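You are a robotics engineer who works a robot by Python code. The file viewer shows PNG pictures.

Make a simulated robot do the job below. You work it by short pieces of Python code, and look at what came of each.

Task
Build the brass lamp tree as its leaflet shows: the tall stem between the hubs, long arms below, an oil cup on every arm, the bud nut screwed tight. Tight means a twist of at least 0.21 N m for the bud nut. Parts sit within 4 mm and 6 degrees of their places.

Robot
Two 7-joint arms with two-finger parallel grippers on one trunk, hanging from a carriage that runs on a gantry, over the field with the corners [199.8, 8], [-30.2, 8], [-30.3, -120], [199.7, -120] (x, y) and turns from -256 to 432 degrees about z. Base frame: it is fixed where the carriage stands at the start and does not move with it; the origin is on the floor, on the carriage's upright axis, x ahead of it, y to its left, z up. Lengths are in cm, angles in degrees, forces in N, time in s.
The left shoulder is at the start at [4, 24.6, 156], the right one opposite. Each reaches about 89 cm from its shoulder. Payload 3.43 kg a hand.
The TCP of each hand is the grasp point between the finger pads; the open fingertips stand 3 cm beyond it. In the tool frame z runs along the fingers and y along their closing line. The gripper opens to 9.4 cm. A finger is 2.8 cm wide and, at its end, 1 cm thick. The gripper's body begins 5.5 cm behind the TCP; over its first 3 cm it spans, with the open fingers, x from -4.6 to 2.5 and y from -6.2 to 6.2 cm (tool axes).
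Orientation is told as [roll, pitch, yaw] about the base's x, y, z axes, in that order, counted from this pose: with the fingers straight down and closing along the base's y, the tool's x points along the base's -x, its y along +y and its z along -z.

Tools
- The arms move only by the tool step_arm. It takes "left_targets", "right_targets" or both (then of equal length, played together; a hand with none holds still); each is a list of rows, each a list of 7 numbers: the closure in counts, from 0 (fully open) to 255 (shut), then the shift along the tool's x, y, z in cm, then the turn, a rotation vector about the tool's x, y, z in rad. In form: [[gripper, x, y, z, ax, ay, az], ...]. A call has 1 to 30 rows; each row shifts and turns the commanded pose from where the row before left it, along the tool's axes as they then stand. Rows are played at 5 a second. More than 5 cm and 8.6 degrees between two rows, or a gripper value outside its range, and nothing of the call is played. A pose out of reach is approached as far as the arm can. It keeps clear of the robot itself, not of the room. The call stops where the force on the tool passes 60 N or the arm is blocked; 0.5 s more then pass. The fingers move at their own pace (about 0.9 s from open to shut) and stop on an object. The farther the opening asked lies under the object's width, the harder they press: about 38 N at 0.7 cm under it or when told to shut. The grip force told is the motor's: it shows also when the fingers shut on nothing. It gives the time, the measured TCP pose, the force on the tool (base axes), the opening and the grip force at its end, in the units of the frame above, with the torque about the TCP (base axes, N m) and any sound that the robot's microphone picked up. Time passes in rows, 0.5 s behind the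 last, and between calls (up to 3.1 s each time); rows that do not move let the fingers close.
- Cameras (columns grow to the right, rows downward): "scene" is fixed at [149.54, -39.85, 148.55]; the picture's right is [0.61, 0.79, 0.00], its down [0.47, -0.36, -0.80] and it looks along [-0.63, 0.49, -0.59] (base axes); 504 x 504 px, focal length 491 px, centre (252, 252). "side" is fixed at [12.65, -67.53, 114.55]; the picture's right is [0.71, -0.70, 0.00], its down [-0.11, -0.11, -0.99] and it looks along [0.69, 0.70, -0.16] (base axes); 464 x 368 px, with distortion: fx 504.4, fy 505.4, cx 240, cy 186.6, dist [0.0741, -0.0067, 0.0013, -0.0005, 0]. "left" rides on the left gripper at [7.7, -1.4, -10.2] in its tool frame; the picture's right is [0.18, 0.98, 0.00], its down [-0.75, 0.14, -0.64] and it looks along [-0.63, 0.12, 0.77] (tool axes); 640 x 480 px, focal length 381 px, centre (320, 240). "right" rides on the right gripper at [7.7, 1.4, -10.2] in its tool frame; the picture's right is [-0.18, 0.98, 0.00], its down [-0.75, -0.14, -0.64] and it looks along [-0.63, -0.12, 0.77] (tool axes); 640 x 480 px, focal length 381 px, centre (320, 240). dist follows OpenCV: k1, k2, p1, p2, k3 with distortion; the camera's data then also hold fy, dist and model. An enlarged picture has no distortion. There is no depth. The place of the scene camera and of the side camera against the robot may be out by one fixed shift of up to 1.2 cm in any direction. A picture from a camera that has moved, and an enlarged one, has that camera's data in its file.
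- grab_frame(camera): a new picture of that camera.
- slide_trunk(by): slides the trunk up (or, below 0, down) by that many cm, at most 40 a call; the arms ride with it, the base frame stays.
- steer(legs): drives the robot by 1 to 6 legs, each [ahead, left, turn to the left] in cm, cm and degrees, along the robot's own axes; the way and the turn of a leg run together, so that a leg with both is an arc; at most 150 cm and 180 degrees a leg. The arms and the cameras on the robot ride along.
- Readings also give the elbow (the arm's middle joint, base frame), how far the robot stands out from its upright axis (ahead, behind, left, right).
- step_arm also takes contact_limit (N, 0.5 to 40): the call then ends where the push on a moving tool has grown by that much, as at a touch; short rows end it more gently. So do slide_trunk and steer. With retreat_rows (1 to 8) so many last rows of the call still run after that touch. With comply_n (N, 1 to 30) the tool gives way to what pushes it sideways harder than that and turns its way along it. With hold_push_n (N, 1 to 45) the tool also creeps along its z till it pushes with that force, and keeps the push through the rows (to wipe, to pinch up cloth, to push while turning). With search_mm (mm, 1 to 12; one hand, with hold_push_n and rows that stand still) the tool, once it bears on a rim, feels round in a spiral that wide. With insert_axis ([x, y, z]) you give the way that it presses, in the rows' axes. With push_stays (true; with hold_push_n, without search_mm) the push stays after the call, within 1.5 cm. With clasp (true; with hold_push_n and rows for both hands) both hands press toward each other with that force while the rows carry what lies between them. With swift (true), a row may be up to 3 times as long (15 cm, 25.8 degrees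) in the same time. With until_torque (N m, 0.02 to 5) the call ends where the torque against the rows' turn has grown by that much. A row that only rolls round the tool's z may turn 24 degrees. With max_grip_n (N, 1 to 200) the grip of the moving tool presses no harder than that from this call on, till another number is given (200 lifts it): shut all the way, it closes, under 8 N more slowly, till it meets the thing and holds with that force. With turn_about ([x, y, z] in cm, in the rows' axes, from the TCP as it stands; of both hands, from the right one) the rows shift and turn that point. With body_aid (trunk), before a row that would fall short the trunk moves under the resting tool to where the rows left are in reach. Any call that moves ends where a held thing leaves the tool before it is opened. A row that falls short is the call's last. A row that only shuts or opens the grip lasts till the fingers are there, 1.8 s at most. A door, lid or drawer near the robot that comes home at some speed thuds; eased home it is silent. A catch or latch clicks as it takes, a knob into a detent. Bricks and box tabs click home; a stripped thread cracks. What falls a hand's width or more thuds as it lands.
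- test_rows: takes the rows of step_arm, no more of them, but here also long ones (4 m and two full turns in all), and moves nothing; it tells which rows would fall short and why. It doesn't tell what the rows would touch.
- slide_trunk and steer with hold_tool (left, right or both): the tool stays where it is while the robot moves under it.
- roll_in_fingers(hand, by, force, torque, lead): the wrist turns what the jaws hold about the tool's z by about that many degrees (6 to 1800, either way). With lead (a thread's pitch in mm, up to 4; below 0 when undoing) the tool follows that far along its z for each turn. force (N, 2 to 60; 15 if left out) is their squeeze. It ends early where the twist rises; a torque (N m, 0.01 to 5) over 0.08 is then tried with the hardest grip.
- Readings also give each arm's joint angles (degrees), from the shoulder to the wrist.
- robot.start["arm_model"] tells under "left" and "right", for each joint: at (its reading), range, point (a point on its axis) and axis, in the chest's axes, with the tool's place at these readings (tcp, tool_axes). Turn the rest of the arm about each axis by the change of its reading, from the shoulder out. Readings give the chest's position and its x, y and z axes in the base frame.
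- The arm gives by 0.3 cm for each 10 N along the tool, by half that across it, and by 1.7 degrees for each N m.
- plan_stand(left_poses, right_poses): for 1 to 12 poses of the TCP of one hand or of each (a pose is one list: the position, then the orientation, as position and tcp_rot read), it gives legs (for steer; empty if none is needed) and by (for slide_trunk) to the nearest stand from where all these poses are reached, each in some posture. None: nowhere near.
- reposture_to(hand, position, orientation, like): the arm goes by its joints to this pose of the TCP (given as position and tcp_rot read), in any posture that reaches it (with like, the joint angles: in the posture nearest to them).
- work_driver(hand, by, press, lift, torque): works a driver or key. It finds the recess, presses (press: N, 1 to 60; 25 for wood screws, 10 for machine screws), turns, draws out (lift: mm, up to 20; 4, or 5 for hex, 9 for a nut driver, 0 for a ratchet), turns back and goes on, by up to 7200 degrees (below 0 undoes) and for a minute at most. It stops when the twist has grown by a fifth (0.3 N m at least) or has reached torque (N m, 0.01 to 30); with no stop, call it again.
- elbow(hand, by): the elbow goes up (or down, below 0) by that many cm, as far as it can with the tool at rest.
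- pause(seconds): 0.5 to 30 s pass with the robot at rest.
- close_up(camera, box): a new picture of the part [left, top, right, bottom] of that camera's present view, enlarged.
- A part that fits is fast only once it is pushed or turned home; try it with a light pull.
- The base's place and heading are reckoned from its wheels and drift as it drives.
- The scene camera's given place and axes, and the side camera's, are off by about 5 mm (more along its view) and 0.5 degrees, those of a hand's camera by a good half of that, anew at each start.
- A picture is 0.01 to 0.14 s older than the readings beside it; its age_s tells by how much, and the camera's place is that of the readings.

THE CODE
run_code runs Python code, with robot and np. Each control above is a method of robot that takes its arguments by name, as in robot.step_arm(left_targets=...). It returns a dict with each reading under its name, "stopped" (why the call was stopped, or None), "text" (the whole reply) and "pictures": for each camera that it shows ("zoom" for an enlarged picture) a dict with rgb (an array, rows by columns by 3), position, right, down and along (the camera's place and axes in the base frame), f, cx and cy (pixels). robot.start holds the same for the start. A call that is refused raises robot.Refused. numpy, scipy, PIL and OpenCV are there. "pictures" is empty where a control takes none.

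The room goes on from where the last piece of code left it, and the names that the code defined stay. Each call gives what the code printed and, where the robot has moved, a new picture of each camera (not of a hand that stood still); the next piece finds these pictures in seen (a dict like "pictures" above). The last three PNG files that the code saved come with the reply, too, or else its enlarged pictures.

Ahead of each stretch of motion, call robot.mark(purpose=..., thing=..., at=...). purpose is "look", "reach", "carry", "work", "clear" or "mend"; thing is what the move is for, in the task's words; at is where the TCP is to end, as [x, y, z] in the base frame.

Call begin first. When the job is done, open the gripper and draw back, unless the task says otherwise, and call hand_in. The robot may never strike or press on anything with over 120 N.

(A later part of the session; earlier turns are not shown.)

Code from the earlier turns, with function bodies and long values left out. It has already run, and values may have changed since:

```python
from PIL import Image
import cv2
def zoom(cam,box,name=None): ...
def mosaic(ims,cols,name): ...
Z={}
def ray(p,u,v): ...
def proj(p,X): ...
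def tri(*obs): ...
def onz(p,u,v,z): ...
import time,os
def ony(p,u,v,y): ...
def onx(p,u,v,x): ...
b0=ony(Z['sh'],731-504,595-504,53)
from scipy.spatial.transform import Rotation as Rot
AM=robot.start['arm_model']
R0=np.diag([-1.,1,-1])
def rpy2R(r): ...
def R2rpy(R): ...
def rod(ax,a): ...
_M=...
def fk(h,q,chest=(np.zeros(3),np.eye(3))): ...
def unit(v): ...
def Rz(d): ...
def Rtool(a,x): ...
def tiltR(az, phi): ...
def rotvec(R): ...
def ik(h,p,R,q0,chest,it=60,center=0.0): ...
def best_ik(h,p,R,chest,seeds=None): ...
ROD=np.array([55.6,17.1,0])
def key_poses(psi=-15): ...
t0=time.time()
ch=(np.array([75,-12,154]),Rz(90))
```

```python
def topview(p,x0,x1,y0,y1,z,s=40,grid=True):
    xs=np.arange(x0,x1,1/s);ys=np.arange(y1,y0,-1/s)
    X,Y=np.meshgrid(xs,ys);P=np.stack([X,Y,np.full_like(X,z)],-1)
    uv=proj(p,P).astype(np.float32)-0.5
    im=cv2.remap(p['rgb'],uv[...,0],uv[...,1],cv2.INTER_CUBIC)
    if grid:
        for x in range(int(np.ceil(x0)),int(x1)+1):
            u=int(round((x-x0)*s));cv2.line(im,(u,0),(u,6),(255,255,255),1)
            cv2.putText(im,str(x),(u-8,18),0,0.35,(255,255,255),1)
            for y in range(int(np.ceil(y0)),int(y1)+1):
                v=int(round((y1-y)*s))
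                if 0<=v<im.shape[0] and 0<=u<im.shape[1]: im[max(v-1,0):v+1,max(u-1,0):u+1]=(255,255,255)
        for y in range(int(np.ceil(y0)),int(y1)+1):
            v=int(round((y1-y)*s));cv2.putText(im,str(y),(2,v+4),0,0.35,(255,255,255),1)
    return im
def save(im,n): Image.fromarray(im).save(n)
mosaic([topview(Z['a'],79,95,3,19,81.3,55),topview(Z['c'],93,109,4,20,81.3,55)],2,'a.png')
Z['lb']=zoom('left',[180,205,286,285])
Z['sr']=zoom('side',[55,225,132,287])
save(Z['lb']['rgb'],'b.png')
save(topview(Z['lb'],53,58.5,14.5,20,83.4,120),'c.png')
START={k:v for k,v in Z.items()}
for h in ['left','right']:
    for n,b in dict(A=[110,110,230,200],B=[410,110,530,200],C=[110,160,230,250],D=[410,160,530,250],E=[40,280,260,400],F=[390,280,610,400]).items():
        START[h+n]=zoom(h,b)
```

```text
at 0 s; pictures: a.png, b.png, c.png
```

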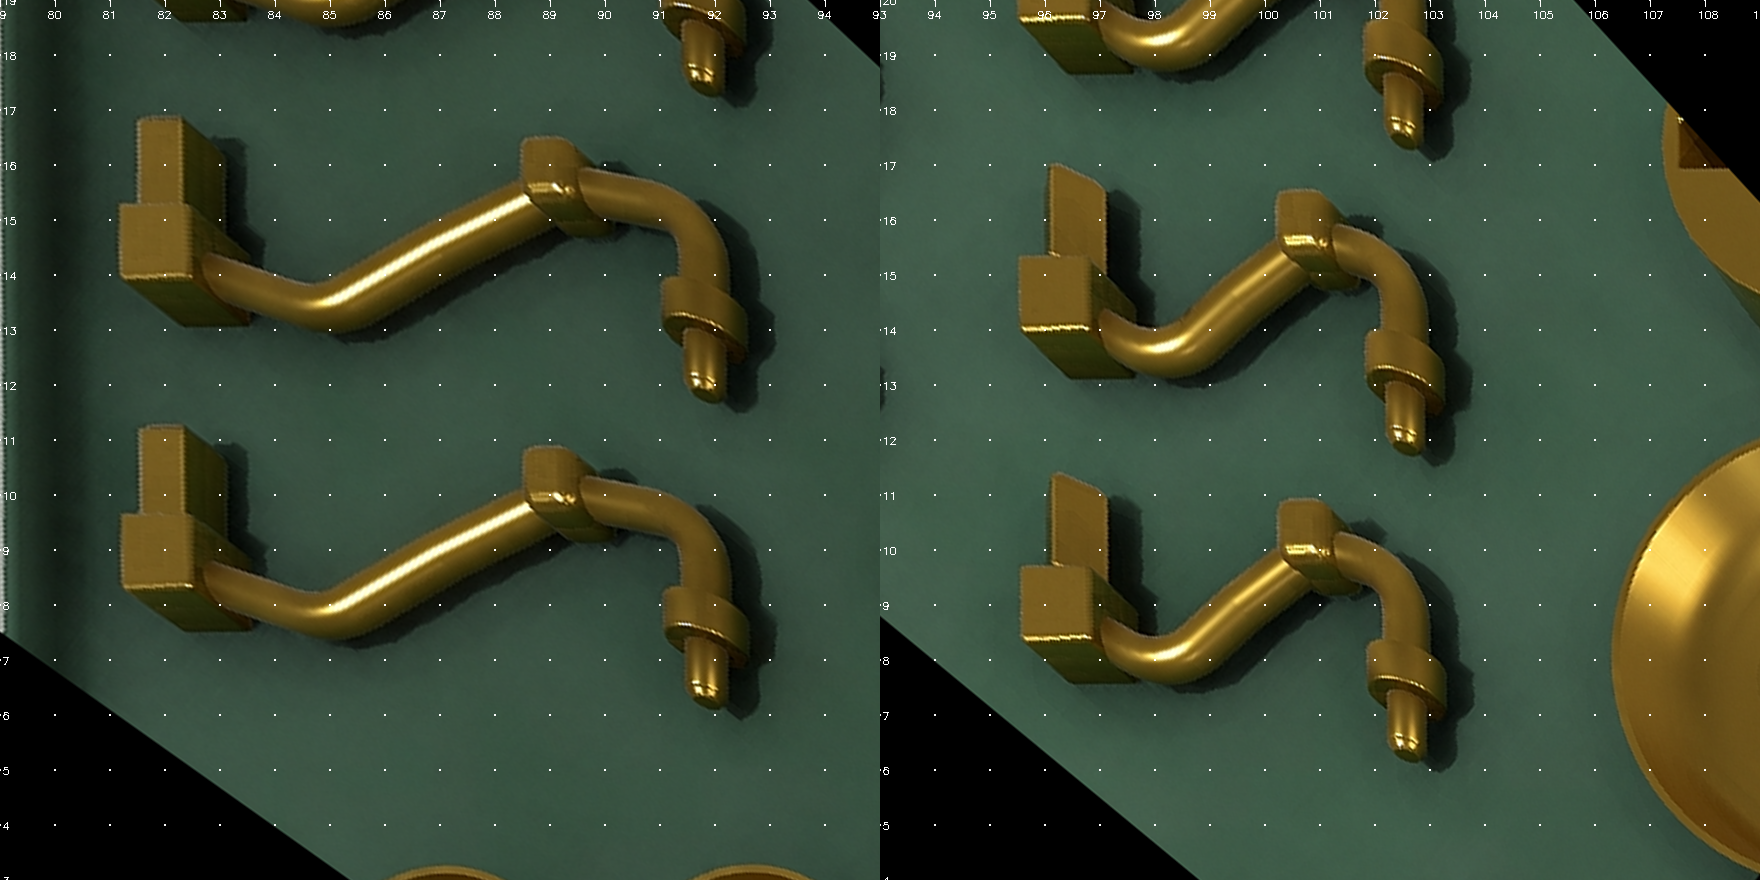

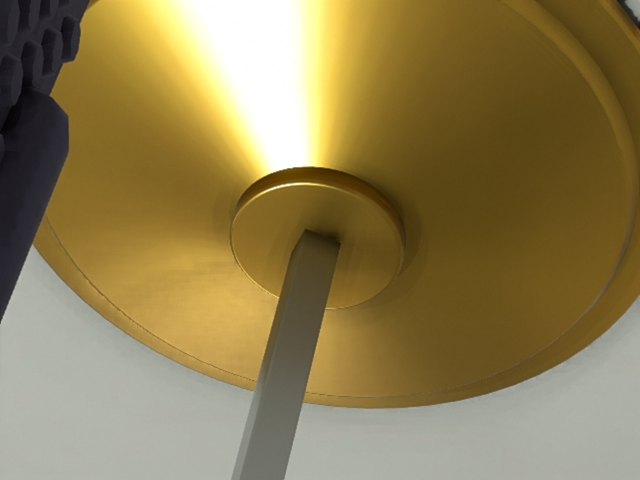

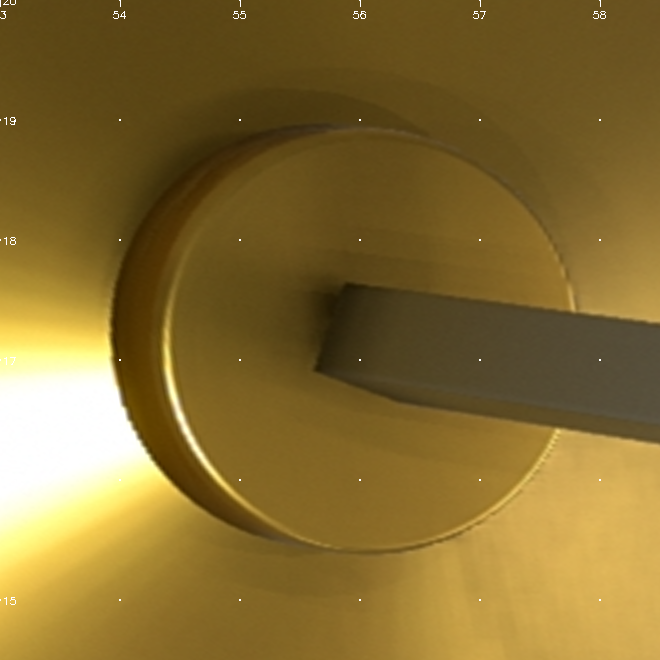

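```python
print('left bracket',ony(Z['sh2'],112,183,53))
def hv(az): return np.array([np.cos(np.radians(az)),np.sin(np.radians(az)),0.])
EZ=np.array([0,0,1.])
def hand_frames(azr,beta,phiL=30):
    r=hv(azr);h=hv(azr-90);b=np.radians(beta)
    u=h*np.sin(b)+EZ*np.cos(b);n=np.cross(u,r)
    RR=Rtool(-n,u);p=np.radians(phiL)
    RL=Rtool(-(u*np.cos(p)+r*np.sin(p)),r)
    return r,u,n,RR,RL
def key_poses(psi=-20,HB=(70,8,103),azr=-110,beta=35):
    P=[]
    def add(h,n,g,R,d=2.0): P.append((h,n,np.array(g,float)-d*R[:,2],R))
    add('right','stemA',[109.5,24.6,85],tiltR(90,42))
    add('right','stemB',[121.5,24.6,84],tiltR(90,0))
    add('right','hub',[111,16,81.5],tiltR(45,42))
    add('right','rodhi',ROD+[0,0,115],tiltR(115,42))
    add('right','rodlo',ROD+[0,0,87],tiltR(115,42))
    add('right','rodtop',ROD+[0,0,112],tiltR(110,0))
    add('right','arm1',[91.5,8,81],tiltR(90,0))
    add('right','cupF',ROD+8.1*hv(115)+[0,0,108],tiltR(110,0))
    add('right','cupL',ROD+11.5*hv(160)+[0,0,98],tiltR(110,0))
    r,u,n,RR,RL=hand_frames(azr,beta)
    add('right','HO',np.array(HB)+9.4*r+2*u,RR,2.5);add('left','HO',np.array(HB)+u,RL,2.5)
    for k in range(8):
        az=psi+45*k
        add('left','in%d'%az,ROD+2.1*hv(az)+[0,0,93 if k%2==0 else 103],tiltR(az+180,30 if k%2==0 else 20),2.5)
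    return P
for (x,y,z,hd) in [(70,-15,156,90),(70,-15,162,90),(66,-15,156,90),(66,-12,160,90),(70,-12,160,100),(68,-10,160,80)]:
    ch=(np.array([x,y,z]),Rz(hd))
    print((x,y,z,hd),' '.join('%s:%.0f'%(n,best_ik(h,p,R,ch)[0]) for h,n,p,R in key_poses()))
print(robot.plan_stand(right_poses=[[115,24,86,0,0,90]],left_poses=[[55,17,100,0,0,90]])['text'])
```

```text
left bracket [ 63.09  53.   127.98]
(70, -15, 156, 90) stemA:62 stemB:35 hub:47 rodhi:29 rodlo:18 rodtop:6 arm1:52 cupF:-1 cupL:-15 HO:17 HO:25 in-20:18 in25:-1 in70:6 in115:18 in160:24 in205:-1 in250:39 in295:25
(70, -15, 162, 90) stemA:44 stemB:-2 hub:34 rodhi:30 rodlo:3 rodtop:11 arm1:46 cupF:-1 cupL:-22 HO:21 HO:36 in-20:31 in25:8 in70:21 in115:19 in160:21 in205:25 in250:52 in295:37
(66, -15, 156, 90) stemA:62 stemB:25 hub:51 rodhi:27 rodlo:25 rodtop:5 arm1:55 cupF:7 cupL:-6 HO:15 HO:27 in-20:17 in25:-2 in70:8 in115:18 in160:24 in205:-1 in250:41 in295:23
(66, -12, 160, 90) stemA:52 stemB:-1 hub:47 rodhi:28 rodlo:20 rodtop:10 arm1:53 cupF:9 cupL:-6 HO:14 HO:32 in-20:23 in25:3 in70:16 in115:19 in160:23 in205:25 in250:48 in295:28
(70, -12, 160, 100) stemA:53 stemB:34 hub:44 rodhi:25 rodlo:17 rodtop:10 arm1:53 cupF:10 cupL:-5 HO:12 HO:34 in-20:27 in25:5 in70:15 in115:18 in160:19 in205:18 in250:49 in295:33
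(68, -10, 160, 80) stemA:52 stemB:-1 hub:46 rodhi:25 rodlo:13 rodtop:11 arm1:49 cupF:-1 cupL:-18 HO:18 HO:28 in-20:21 in25:4 in70:12 in115:20 in160:29 in205:24 in250:44 in295:27
legs: [[75.0, 7.5, 0.0]]
by: -50.0
at 0 s; pictures: scene, side
```

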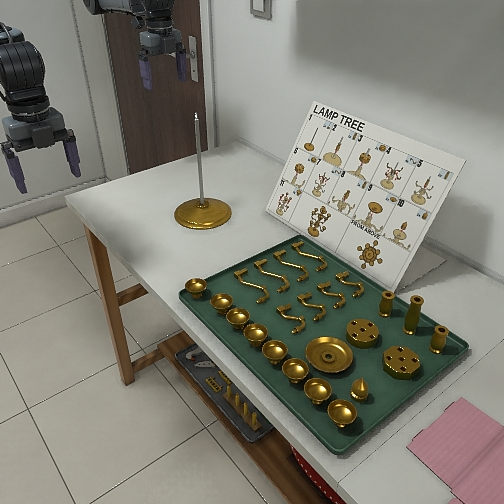

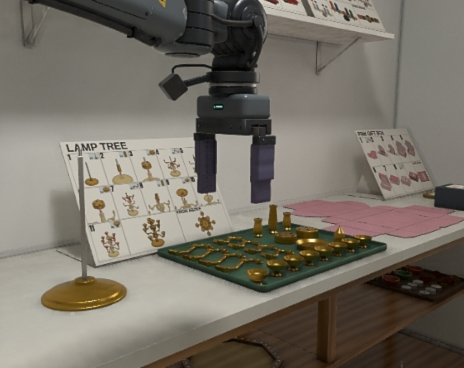

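```python
from scipy.spatial.transform import Slerp
ST={k:v for k,v in robot.start.items()}
GRIP={'left':0,'right':0}
LOG=[]
def upd(r):
    for k,v in r.items():
        if k!='pictures': ST[k]=v
    return r
def pose(h): return np.array(ST[h+'_position'],float),rpy2R(ST[h+'_tcp_rot'])
def cnt(w): return float(np.clip(255*(1-w/9.4),0,255))
def sample(start,wps,g0,smooth=0.4,wmax=38.):
    # wps: (p,R,grip or None,speed cm/s). Gives poses at 5 Hz along a path with rounded corners
    P=[start[0]];Q=[start[1]];G=[g0];T=[0.]
    for p,R,g,v in wps:
        R=Q[-1] if R is None else R;g=G[-1] if g is None else g
        dt=max(np.linalg.norm(np.array(p)-P[-1])/v,np.degrees(np.linalg.norm(rotvec(Q[-1].T@R)))/wmax,0.05)
        P.append(np.array(p,float));Q.append(R);G.append(g);T.append(T[-1]+dt)
    n=int(np.ceil((T[-1]+smooth)/0.2-1e-6));T=np.array(T);T*= (n*0.2-smooth)/T[-1]
    sl=Slerp(T,Rot.from_matrix(np.array(Q)));P=np.array(P);out=[]
    for k in range(1,n+1):
        ts=np.clip(k*0.2-np.linspace(0,smooth,9),0,T[-1])
        p=np.array([np.interp(ts,T,P[:,i]).mean() for i in range(3)])
        out.append((p,sl(ts).mean().as_matrix(),float(np.interp(ts,T,G).mean())))
    return out
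def torows(start,S):
    p0,Ra=start;rows=[]
    for p,R,g in S:
        rows.append([int(round(g))]+[float(x) for x in Ra.T@(p-p0)]+[float(x) for x in rotvec(Ra.T@R)]);p0,Ra=p,R
    return rows
def plan(left=None,right=None,smooth=0.4,delay={}):
    rows={};S={}
    for h,w in (('left',left),('right',right)):
        if w:
            st=pose(h);S[h]=[(st[0],st[1],GRIP[h])]*delay.get(h,0)+sample(st,w,GRIP[h],smooth);rows[h]=torows(st,S[h])
    n=max(len(r) for r in rows.values())
    for h in rows:
        while len(rows[h])<n: rows[h].append([rows[h][-1][0],0,0,0,0,0,0]);S[h].append(S[h][-1])
    return rows,S
def show(r,hs=('left','right')):
    print('t',r['time'],'stopped:',r['stopped'],'chest',r.get('chest position'))
    for h in hs:
        print(h,r[h+'_position'],r[h+'_tcp_rot'],'F',r[h+'_ft_force'],'T',r[h+'_ft_torque'],'w',r[h+'_grip_width'],r[h+'_finger_force'],'q',r[h+'_joint angles'],'el',r[h+'_elbow'])
    for l in r['text'].split('\n'):
        if not any(l.startswith(s) for s in ('time','left_','right_','trunk travel','robot x','stands out','chest ')): print('  >',l)
def play(rows,**kw):
    n=len(next(iter(rows.values())));parts=(n+29)//30;m=int(np.ceil(n/parts))
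    for i in range(0,n,m):
        r=upd(robot.step_arm(**{h+'_targets':v[i:i+m] for h,v in rows.items()},**kw))
        for h in rows: GRIP[h]=rows[h][i:i+m][-1][0]
        LOG.append({k:v for k,v in r.items() if k!='pictures'})
        if r['stopped']: break
    show(r,list(rows));return r
def test(rows):
    n=len(next(iter(rows.values())))
    if n>30:
        new={}
        for h,v in rows.items():
            o=[]
            for i in range(0,n,2):
                if i+1==n: o.append(v[i]);break
                a,b=v[i],v[i+1];Ra=Rot.from_rotvec(a[4:]).as_matrix()
                o.append([b[0]]+list(np.array(a[1:4])+Ra@np.array(b[1:4]))+list(rotvec(Ra@Rot.from_rotvec(b[4:]).as_matrix())))
            new[h]=o
        return test(new)
    r=robot.test_rows(**{h+'_targets':v for h,v in rows.items()});print(n,'rows:',r['text']);return r
STAND=np.array([65,-13,0.]);HD=95
def to_start(p,R): return Rz(-HD)@(np.array(p)-STAND),Rz(-HD)@R
OBS=(np.array([40.8,12.4,115]),tiltR(12,30))
RDY=(np.array([107,8,103.]),tiltR(90,0))
pl,Rl=to_start(*OBS);pr,Rr=to_start(*RDY);print(pl,pr)
rows,S=plan(left=[(pl,Rl,None,20)],right=[(pr,Rr,None,22)])
test(rows)
ch=(np.array([0,0,156.]),np.eye(3))
for h in rows:
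    q=np.array(ST[h+'_joint angles'])
    for p,R,g in S[h]: q,e,pts=ik(h,p,R,q,ch)
    print(h,q,e,pts[3])
```

```text
[ 27.41  21.89 115.  ] [ 17.26 -43.67 103.  ]
14 rows: left hand would fall short: row 13 (row 13: the arm would meet the robot's body; short by 0.5 cm and 5.0 degrees; another posture of the arm reaches the last pose; with body_aid the robot looks for a place from which the rows are in reach)
left [ -18.41  -21.     15.86  132.54   30.14 -113.   -132.44] 3.495632839117935 [ -3.23  13.27 124.75]
right [-17.74 -21.    49.14 118.54   7.39 -90.95 -54.89] 0.46505131470069505 [ -3.94 -14.68 124.45]
at 0 s; pictures: scene, side
```

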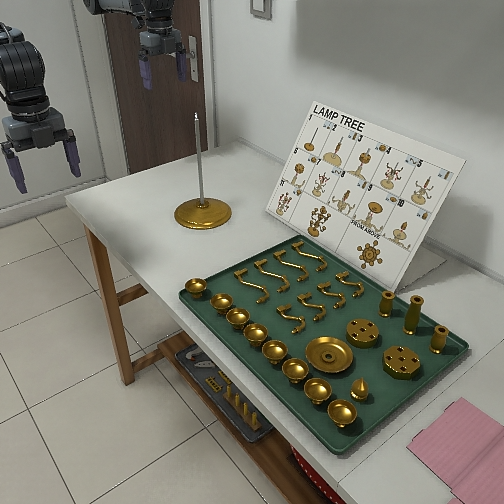

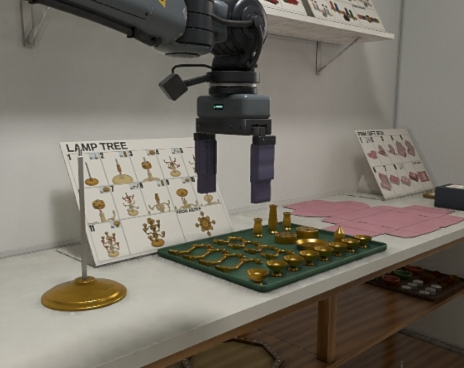

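```python
rng=np.random.default_rng(0)
def all_ik(h,p,R,ch,n=40):
    m=_M[h];out=[]
    for k in range(n):
        s=np.array([rng.uniform(-40,80),rng.uniform(-15,90),rng.uniform(-110,40),rng.uniform(50,125),rng.uniform(-70,70),rng.uniform(-110,10),rng.uniform(-150,150)])
        q,e,pts=ik(h,p,R,s,ch,it=40)
        if e<0.05 and not any(np.linalg.norm(pts[3]-o[1])<3 for o in out): out.append((q,pts[3]))
    return sorted(out,key=lambda o:o[0][1])
CH=(STAND+[0,0,156],Rz(HD))
print('obs')
for q,e in all_ik('left',*OBS,CH): print(q.round(),e.round())
r,u,n,RR,RL=hand_frames(-110,35);HB=np.array([70,8,103.])
print('HO left')
for q,e in all_ik('left',HB+u-2.5*RL[:,2],RL,CH): print(q.round(),e.round())
print('HO right')
for q,e in all_ik('right',HB+9.4*r+2*u-2.5*RR[:,2],RR,CH): print(q.round(),e.round())
print('rdy')
for q,e in all_ik('right',*RDY,CH): print(q.round(),e.round())
```

```text
obs
[ 93. -19. 137. 129.  82. -20.  75.] [ 46.  22. 155.]
[-13.  51.  -6. 130. -79. -19.  37.] [ 14. -15. 134.]
[-10.  59. -14. 130. -70. -17.  38.] [ 11. -14. 138.]
[ -4.  67. -24. 131. -61. -15.  40.] [ 10. -12. 141.]
[  3.  71. -35. 131. -55. -13.  41.] [  8. -11. 144.]
[ 24.  77. -60. 132. -47. -12.  43.] [  7.  -8. 147.]
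[  77.   77. -119.  132.  -34.  -10.   47.] [  7.  -4. 152.]
HO left
[-44. -17.  -9. 115. -43. -51.  16.] [ 52. -31. 131.]
[-41.  -6. -16. 115. -38. -48.  25.] [ 46. -30. 129.]
[-38.   0. -21. 116. -35. -46.  31.] [ 43. -30. 128.]
[-34.   9. -28. 116. -30. -43.  39.] [ 38. -28. 126.]
[-27.  19. -38. 116. -24. -41.  47.] [ 32. -24. 126.]
[  56.   23. -137.  116.   24.  -41.  107.] [ 27.  13. 136.]
[-20.  25. -46. 116. -18. -40.  54.] [ 29. -21. 126.]
[  51.   27. -131.  116.   20.  -40.  102.] [ 25.  11. 135.]
[-15.  29. -53. 116. -15. -39.  59.] [ 27. -18. 126.]
[  40.   33. -117.  116.   14.  -39.   94.] [ 22.   5. 132.]
[ -4.  34. -66. 117.  -9. -38.  66.] [ 24. -13. 126.]
[  8.  37. -80. 117.  -2. -38.  74.] [ 22.  -8. 127.]
[ 25.  37. -99. 117.   6. -38.  84.] [ 21.  -1. 130.]
[ 17.  38. -90. 117.   2. -38.  79.] [ 21.  -4. 128.]
HO right
[-55. -21.  15. 118. -72. -29. 145.] [ 80. -32. 135.]
[-57.  -6.   3. 119. -56. -23. 151.] [ 88. -34. 135.]
[-52.  25. -22. 121. -25. -14. 164.] [104. -28. 134.]
[  30.   44. -133.  120.   46.  -19. -163.] [110.   6. 133.]
[  13.   51. -110.  121.   33.  -16. -169.] [113.  -0. 133.]
rdy
[-19. -20.  46. 118.  15. -91. -60.] [ 80. -16. 124.]
[-21. -11.  33. 116.  57. -93. -86.] [ 85. -17. 124.]
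[-22.  -5.  27. 113.  77. -96. -98.] [ 89. -17. 124.]
[-39.  32.  26. 113. -80. -49.  80.] [109. -21. 133.]
[-48.  55.  12. 115. -61. -38.  91.] [118. -16. 141.]
[-51.  70.   4. 117. -48. -32.  99.] [121. -11. 146.]
[-47.  82. -10. 117. -38. -28. 105.] [123.  -6. 150.]
[  3.  88. -65. 118. -32. -26. 109.] [123.  -2. 152.]
at 0 s; pictures: none, as the robot has not moved
```

```python
def longrows(h,poses,conv=lambda p,R:(p,R)):
    return torows(pose(h),[(*conv(p,R),0) for p,R in poses])
def G(g,R,d=2.0): return (np.array(g,float)-d*R[:,2],R)
STAND=np.array([65,-18,0.]);HD=95
OBS=(np.array([41,9,110.]),tiltR(35,38))
RDY=(np.array([108,8,103.]),tiltR(90,0))
r,u,n,RR,RL=hand_frames(-110,35);HB=np.array([78,16,102.])
RR2=Rtool(RR[:,2],-RR[:,0])
HOL=G(HB+u,RL,2.5)
def INS(az,z=93,phi=23): return G(ROD+2.1*hv(az)+[0,0,z],tiltR(az+180,phi),2.5)
def T(h,poses):
    print(h,robot.test_rows(**{h+'_targets':longrows(h,poses,to_start)})['text'])
T('left',[OBS])
T('left',[OBS,HOL,INS(250),HOL,INS(340),HOL,INS(160)])
T('left',[OBS,HOL,G(ROD+[8,-12,98],tiltR(20,23)),G(ROD+[-12,0,98],tiltR(-30,23)),G(ROD+[-5,10,98],tiltR(-70,23)),INS(70)])
T('left',[OBS,HOL,G(ROD+[12,0,98],tiltR(150,23)),G(ROD+[8,8,98],tiltR(215,23)),INS(70)])
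T('right',[RDY,G([121.5,24.6,85],tiltR(75,42)),G(ROD+[0,0,115],tiltR(115,42)),G(ROD+[0,0,87],tiltR(115,42)),G([111,16,81.5],tiltR(45,42)),G(ROD+[0,0,112],tiltR(115,42)),G(ROD+[0,0,89],tiltR(115,42))])
A=[RDY,G(ROD+[0,0,89],tiltR(115,42))]
T('right',A+[G([91.5,8,81],tiltR(90,0)),G(HB+9.4*r+2*u,RR,2.5),G([102,25,81],tiltR(90,0)),G(HB+6*r+2*u,RR,2.5)])
T('right',A+[G([85,8,95],tiltR(190,0)),G([91.5,8,81],tiltR(270,0)),G(HB+9.4*r+2*u,RR2,2.5),G([102,25,81],tiltR(270,0)),G(HB+6*r+2*u,RR2,2.5)])
```

```text
left left hand would fall short: row 1 (row 1: the arm would meet the robot's body; short by 2.6 cm and 54.0 degrees; another posture of the arm reaches the last pose; with body_aid the robot looks for a place from which the rows are in reach)
left left hand would fall short: row 1, 2, 3, 4, 5, 6, 7 (row 1: the arm would meet the robot's body; short by 2.6 cm and 54.0 degrees; another posture of the arm reaches the last pose; with body_aid the robot looks for a place from which the rows are in reach)
left left hand would fall short: row 1, 2, 3, 4 (row 1: the arm would meet the robot's body; short by 2.6 cm and 54.0 degrees; another posture of the arm reaches the last pose; with body_aid the robot looks for a place from which the rows are in reach)
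left left hand would fall short: row 1, 2, 3, 4, 5 (row 1: the arm would meet the robot's body; short by 2.6 cm and 54.0 degrees; another posture of the arm reaches the last pose; with body_aid the robot looks for a place from which the rows are in reach)
right every row is in reach
right every row is in reach
right every row is in reach
at 0 s; pictures: scene, side
```

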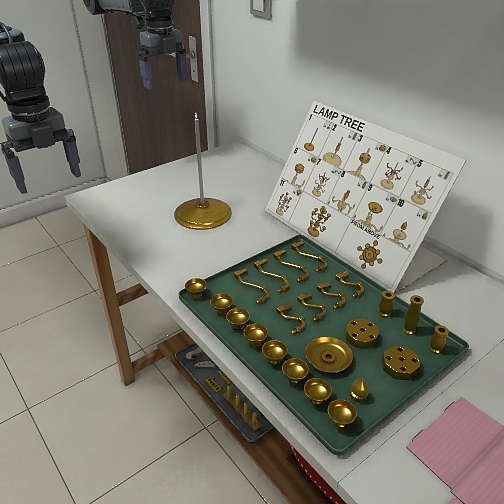

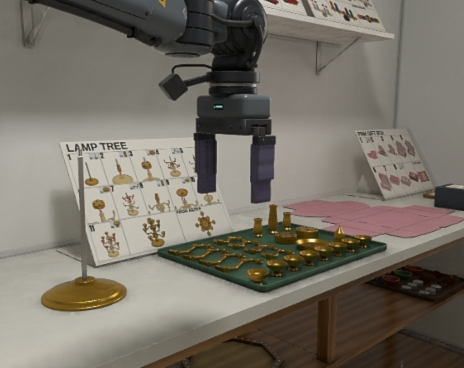

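```python
W1=(STAND+Rz(HD)@[31,23.5,109],tiltR(HD,30))
import io,contextlib
def T(h,poses,conv=to_start):
    print(h,robot.test_rows(**{h+'_targets':longrows(h,poses,conv)})['text'].split('\n')[0])
T('left',[W1,OBS])
T('left',[W1,OBS,HOL,INS(250),HOL,INS(340),HOL,INS(160)])
T('left',[W1,OBS,HOL,G(ROD+[8,-12,98],tiltR(20,23)),G(ROD+[-12,0,98],tiltR(-30,23)),G(ROD+[-5,10,98],tiltR(-70,23)),INS(70)])
T('left',[W1,OBS,HOL,G(ROD+[12,0,98],tiltR(150,23)),G(ROD+[8,8,98],tiltR(215,23)),INS(70)])
T('left',[W1,OBS,HOL,INS(295,103,12),HOL,INS(205,103,12),INS(160,103,12),INS(115,103,12)])
T('left',[W1,OBS,HOL,INS(340,103,12),INS(25,103,12)])
```

```text
left every row is in reach
left every row is in reach
left every row is in reach
left left hand would fall short: row 4, 5, 6 (row 4: the arm would meet the robot's body; short by 0.9 cm and 8.0 degrees; another posture of the arm reaches the last pose; with body_aid the robot looks for a place from which the rows are in reach)
left every row is in reach
left every row is in reach
at 0 s; pictures: scene, side
```

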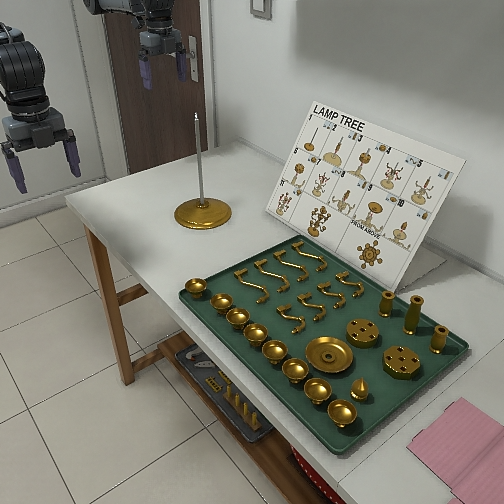

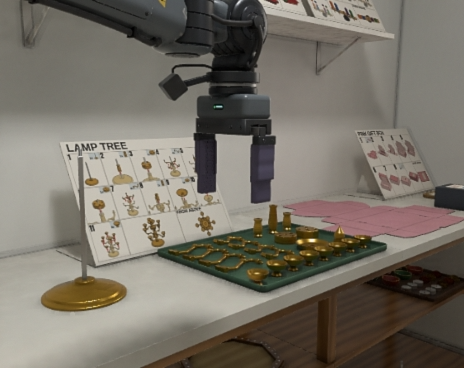

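```python
pl,Rl=to_start(*OBS);pr,Rr=to_start(*RDY);pw,Rw=to_start(*W1)
rows,S=plan(left=[(pw,Rw,None,20),(pl,Rl,None,20)],right=[(pr,Rr,None,20)])
t=test(rows)
if 'every row' in t['text']:
    robot.mark(purpose='reach',thing='short stem',at=[float(x) for x in pr])
    r=play(rows)
    print(pl,R2rpy(Rl),pr,R2rpy(Rr))
```

```text
14 rows: every row is in reach
t 3.7 stopped: None chest [0.09, -0.07, 155.96]
left [28.88, 21.58, 110.11] [0.1, -37.6, -60.0] F [0.0, -0.1, -0.6] T [0.01, 0.04, -0.01] w 9.39 0.0 q [-28.2, 27.6, 9.5, 123.6, -70.4, -29.3, 24.8] el [-7.23, 40.91, 128.42]
right [22.16, -45.22, 102.79] [0.0, -0.2, -5.0] F [-0.4, -0.3, 0.1] T [0.0, 0.02, -0.01] w 9.41 0.1 q [-16.1, -11.5, 38.6, 112.7, 24.6, -93.3, -59.6] el [-3.25, -19.72, 123.19]
  > left joints allow a turn about the tool's z of: [210.0, -150.0]
  > right joints allow a turn about the tool's z of: [270.0, -20.0]
[ 28.99  21.56 110.  ] [  0. -38. -60.] [ 22.15 -45.1  103.  ] [ 0.  0. -5.]
at 4 s; pictures: scene, right, left, side
```

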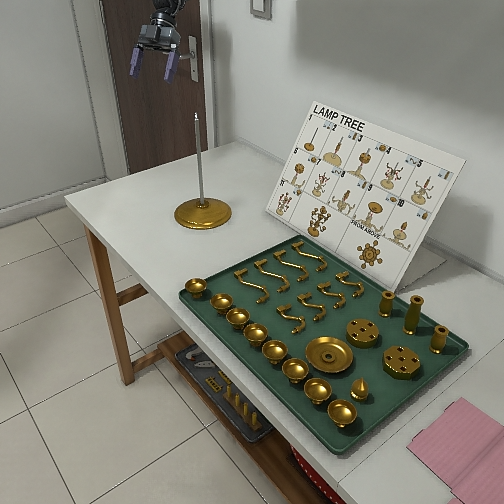

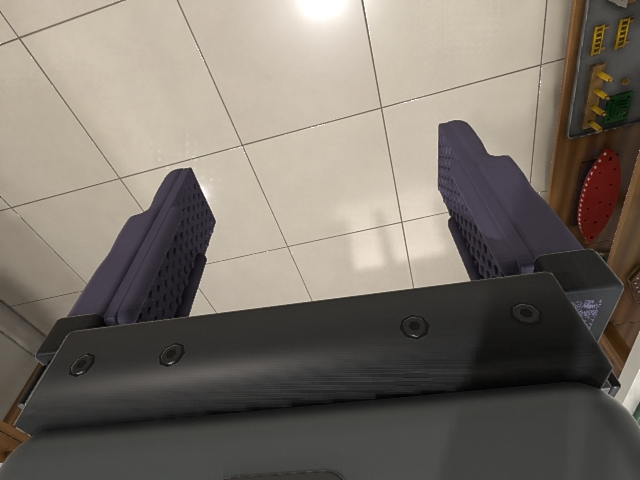

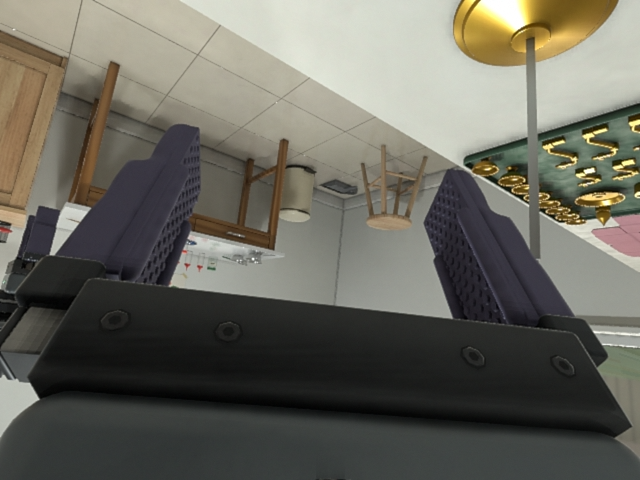

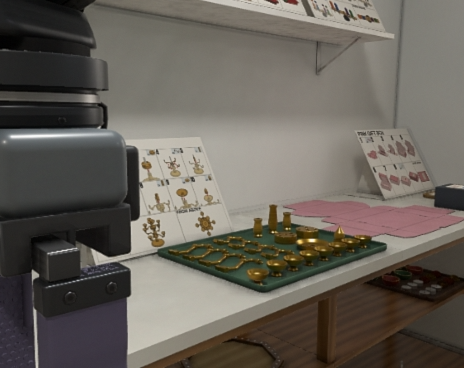

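```python
def arc_leg(x,y,hd,X,Y,HDG):
    d=Rz(-hd)[:2,:2]@np.array([X-x,Y-y]);th=np.radians(HDG-hd)
    M=np.array([[np.sin(th),-(1-np.cos(th))],[1-np.cos(th),np.sin(th)]])/th
    a=np.linalg.solve(M,d);return [float(a[0]),float(a[1]),float(HDG-hd)]
print(ST['robot x, y, heading'],ST['chest position'])
leg=arc_leg(0,0,0,65,-18,95);print(leg)
for s in np.linspace(0.1,1,10):
    th=np.radians(95*s);M=np.array([[np.sin(th),-(1-np.cos(th))],[1-np.cos(th),np.sin(th)]])/th
    c=M@np.array(leg[:2])*s;R2=Rz(95*s)[:2,:2]
    L=c+R2@pose('left')[0][:2];Rr_=c+R2@pose('right')[0][:2]
    print(round(s,1),c,L,round(np.linalg.norm(L-ROD[:2]),1),Rr_)
START['lc']=zoom('left',[470,0,630,120]);START['ld']=zoom('left',[480,190,586,270]);START['lpose2']=pose('left')
robot.mark(purpose='reach',thing='short stem',at=[108,8,103])
r=upd(robot.steer(legs=[[x*0.45 for x in leg]]));show(r);print(r['robot x, y, heading'],r['chest axes'])
```

```text
[0.02, 0.4, 0.1] [0.09, -0.07, 155.96]
[34.455810123466996, -67.56105225693005, 95.0]
0.1 [ 3.99 -6.44] [28.91 19.61] 26.8 [ 33.31 -47.38]
0.2 [  8.99 -12.13] [29.27 17.67] 26.3 [ 44.66 -47.68]
0.3 [ 14.85 -16.92] [29.94 15.82] 25.7 [ 55.91 -46.09]
0.4 [ 21.43 -20.68] [30.9 14.1] 24.9 [ 66.73 -42.67]
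0.5 [ 28.54 -23.3 ] [32.14 12.57] 23.9 [ 76.85 -37.51]
0.6 [ 35.98 -24.71] [33.61 11.26] 22.7 [ 85.98 -30.75]
0.7 [ 43.56 -24.87] [35.28 10.22] 21.5 [ 93.86 -22.58]
0.8 [ 51.05 -23.78] [37.1   9.46] 20.0 [100.29 -13.22]
0.9 [ 58.27 -21.47] [39.02  9.01] 18.4 [105.09  -2.93]
1.0 [ 65. -18.] [40.99  8.89] 16.8 [108.12   8.02]
t 6.3 stopped: None chest [24.74, -22.75, 155.98]
left [31.88, 12.49, 110.22] [0.0, -37.5, -18.1] F [0.3, 0.1, 0.3] T [-0.01, -0.03, -0.02] w 9.39 0.1 q [-28.2, 27.5, 9.5, 123.6, -70.3, -29.4, 24.8] el [-7.72, 2.92, 128.35]
right [71.46, -41.59, 102.9] [0.0, -0.1, 36.8] F [0.0, 0.3, 0.2] T [-0.01, 0.02, -0.01] w 9.41 0.1 q [-16.2, -11.3, 38.4, 112.6, 24.6, -93.3, -59.3] el [35.88, -39.56, 123.46]
[24.91, -22.68, 42.0] [[0.7448, 0.6673, 0.0], [-0.6673, 0.7448, -0.0002], [-0.0001, 0.0001, 1.0]]
at 6 s; pictures: scene, right, left, side, 081_zoom.png, 082_zoom.png
```

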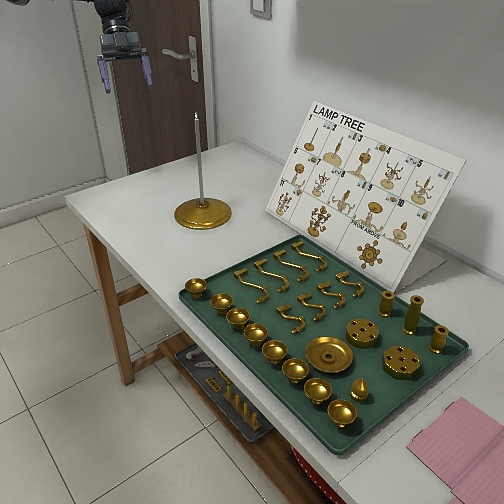

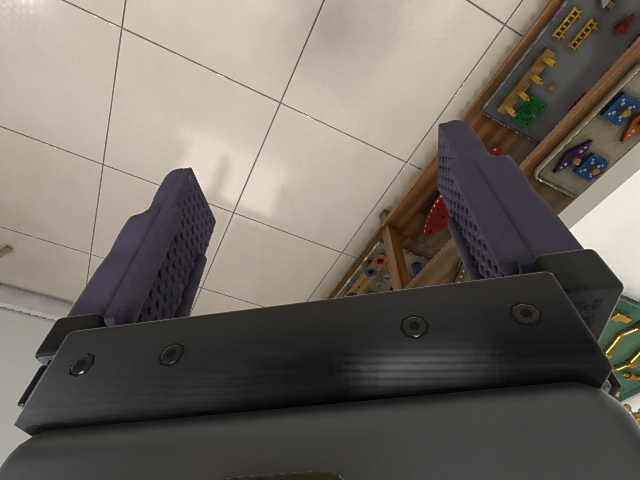

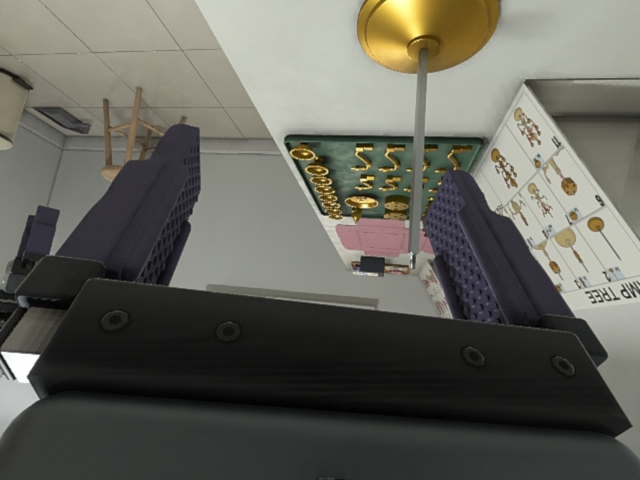

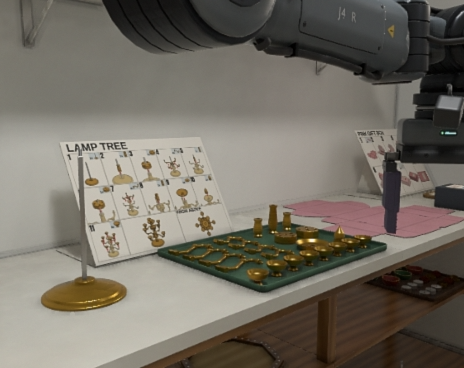

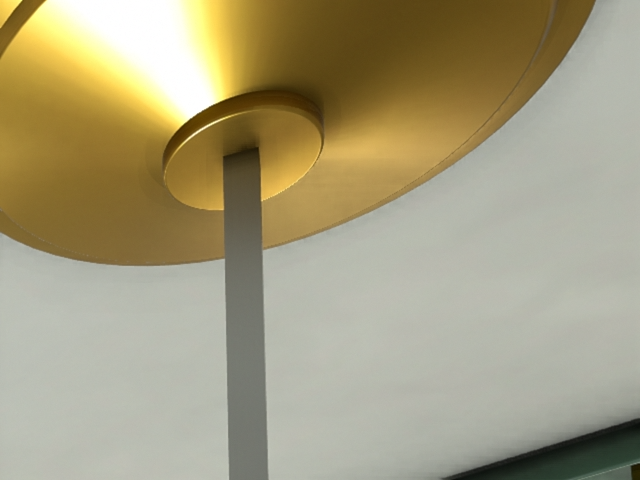

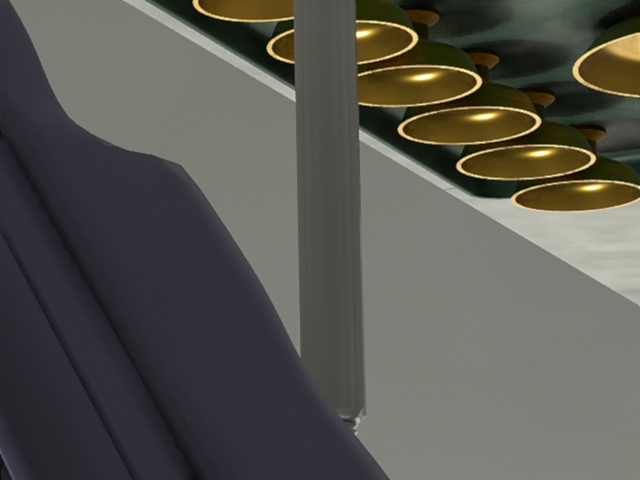

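```python
START['le']=zoom('left',[370,10,476,90]);START['lf']=zoom('left',[360,210,466,290])
leg=arc_leg(24.8,-22.72,41.9,65,-18,95);print(leg)
r=upd(robot.steer(legs=[leg]));show(r);print(r['robot x, y, heading'],r['chest axes'])
```

```text
[19.85916366399881, -36.9649535886177, 53.1]
t 9.3 stopped: None chest [64.87, -18.4, 156.06]
left [41.11, 8.55, 110.19] [0.0, -37.5, 34.6] F [0.6, 0.0, -1.0] T [-0.02, -0.03, -0.02] w 9.39 0.0 q [-28.2, 27.5, 9.5, 123.6, -70.3, -29.4, 24.8] el [24.97, -28.85, 128.58]
right [108.27, 7.26, 102.88] [0.0, 0.0, 89.6] F [0.0, 0.4, 0.1] T [-0.01, -0.01, -0.01] w 9.41 0.2 q [-16.2, -11.3, 38.5, 112.6, 24.6, -93.3, -59.4] el [85.02, -19.85, 123.09]
[64.91, -18.16, 94.7] [[-0.0802, 0.9968, 0.0001], [-0.9968, -0.0802, -0.0001], [-0.0001, -0.0001, 1.0]]
at 9 s; pictures: scene, right, left, side, 085_zoom.png, 086_zoom.png
```

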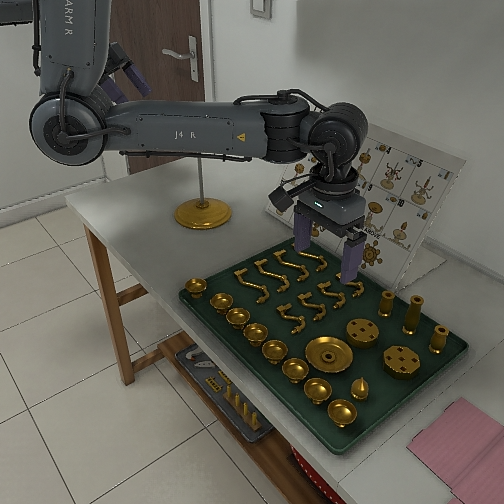

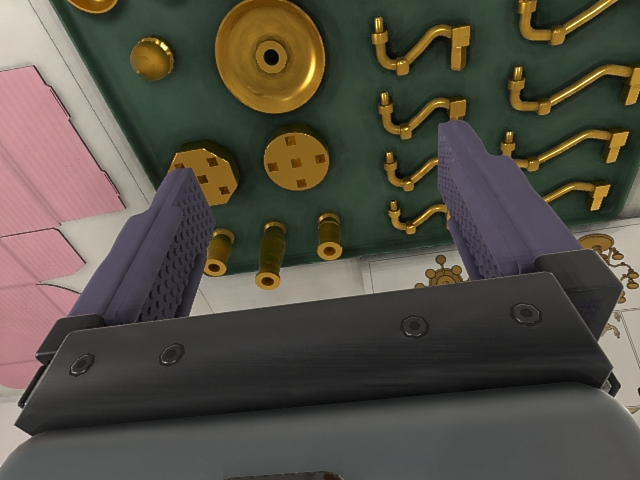

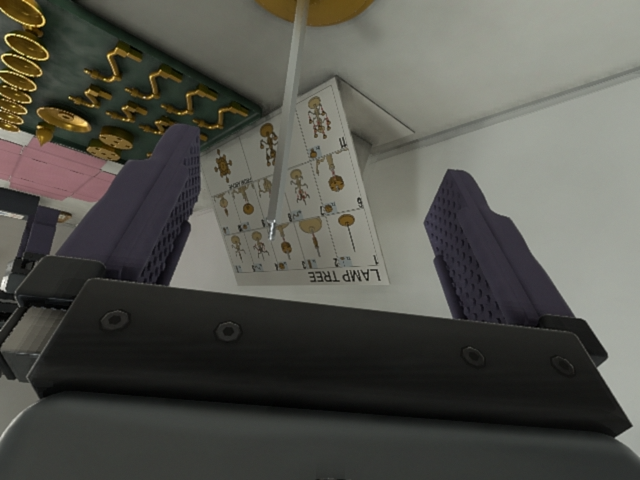

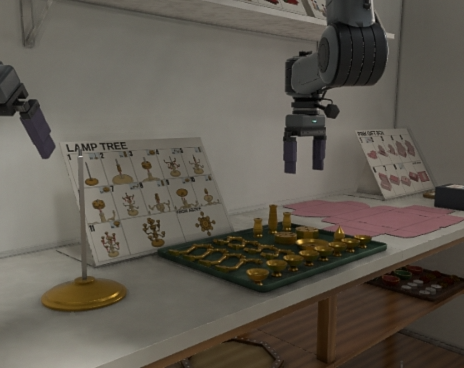

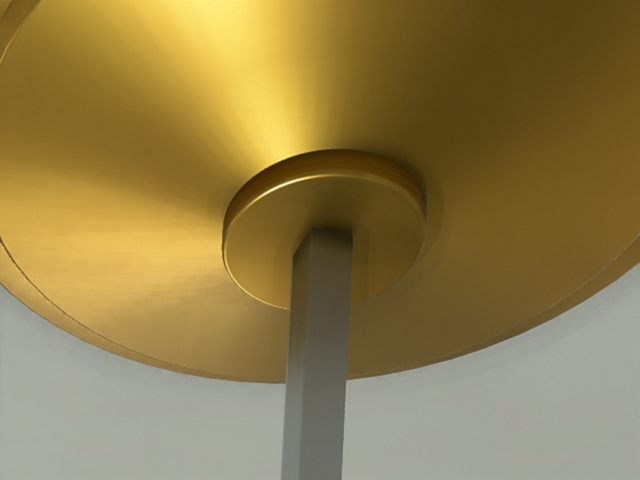

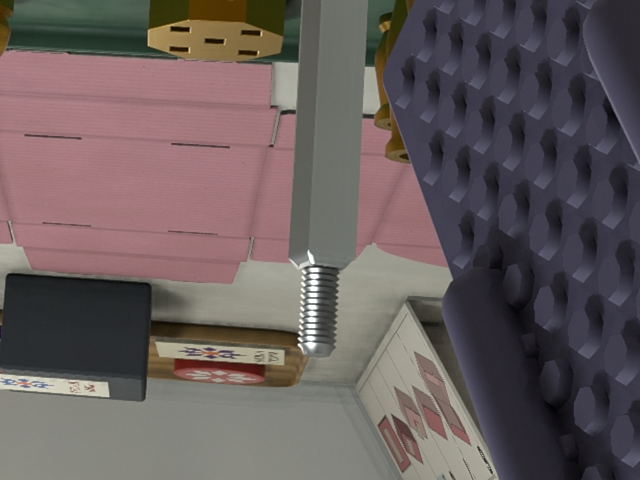

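```python
def zoom(cam,box,name=None):
    r=robot.close_up(camera=cam,box=[int(round(b)) for b in box])
    p=r['pictures']['zoom'];p['cam']=cam;p['shot']=len(LOG)
    if cam in('left','right'): p['tool']=pose(cam)
    if name: Image.fromarray(p['rgb']).save(name)
    return p
for k,v in START.items():
    if isinstance(v,dict):
        pos=np.array(v['position'])
        v['cam']='scene' if pos[0]>140 else 'side' if pos[1]<-60 else 'left' if pos[1]>0 else 'right'
A={}
A['r1']=zoom('right',[190,200,350,320]);A['r2']=zoom('right',[165,105,335,225]);A['r3']=zoom('right',[120,0,330,130]);A['r4']=zoom('right',[360,0,520,120])
A['r5']=zoom('right',[480,0,640,120]);A['r6']=zoom('right',[490,110,640,225]);A['r7']=zoom('right',[360,115,490,240])
A['l1']=zoom('left',[220,190,326,270]);A['l2']=zoom('left',[245,0,351,80]);A['l3']=zoom('left',[70,35,250,170]);A['l4']=zoom('left',[250,65,410,185]);A['l5']=zoom('left',[290,205,396,290])
mosaic([A[k]['rgb'] for k in ['r1','r2','r3','r4']],2,'a.png')
mosaic([A[k]['rgb'] for k in ['r5','r6','r7','l1']],2,'b.png')
mosaic([A[k]['rgb'] for k in ['l2','l3','l4','l5']],2,'c.png')
```

```text
at 9 s; pictures: a.png, b.png, c.png
```

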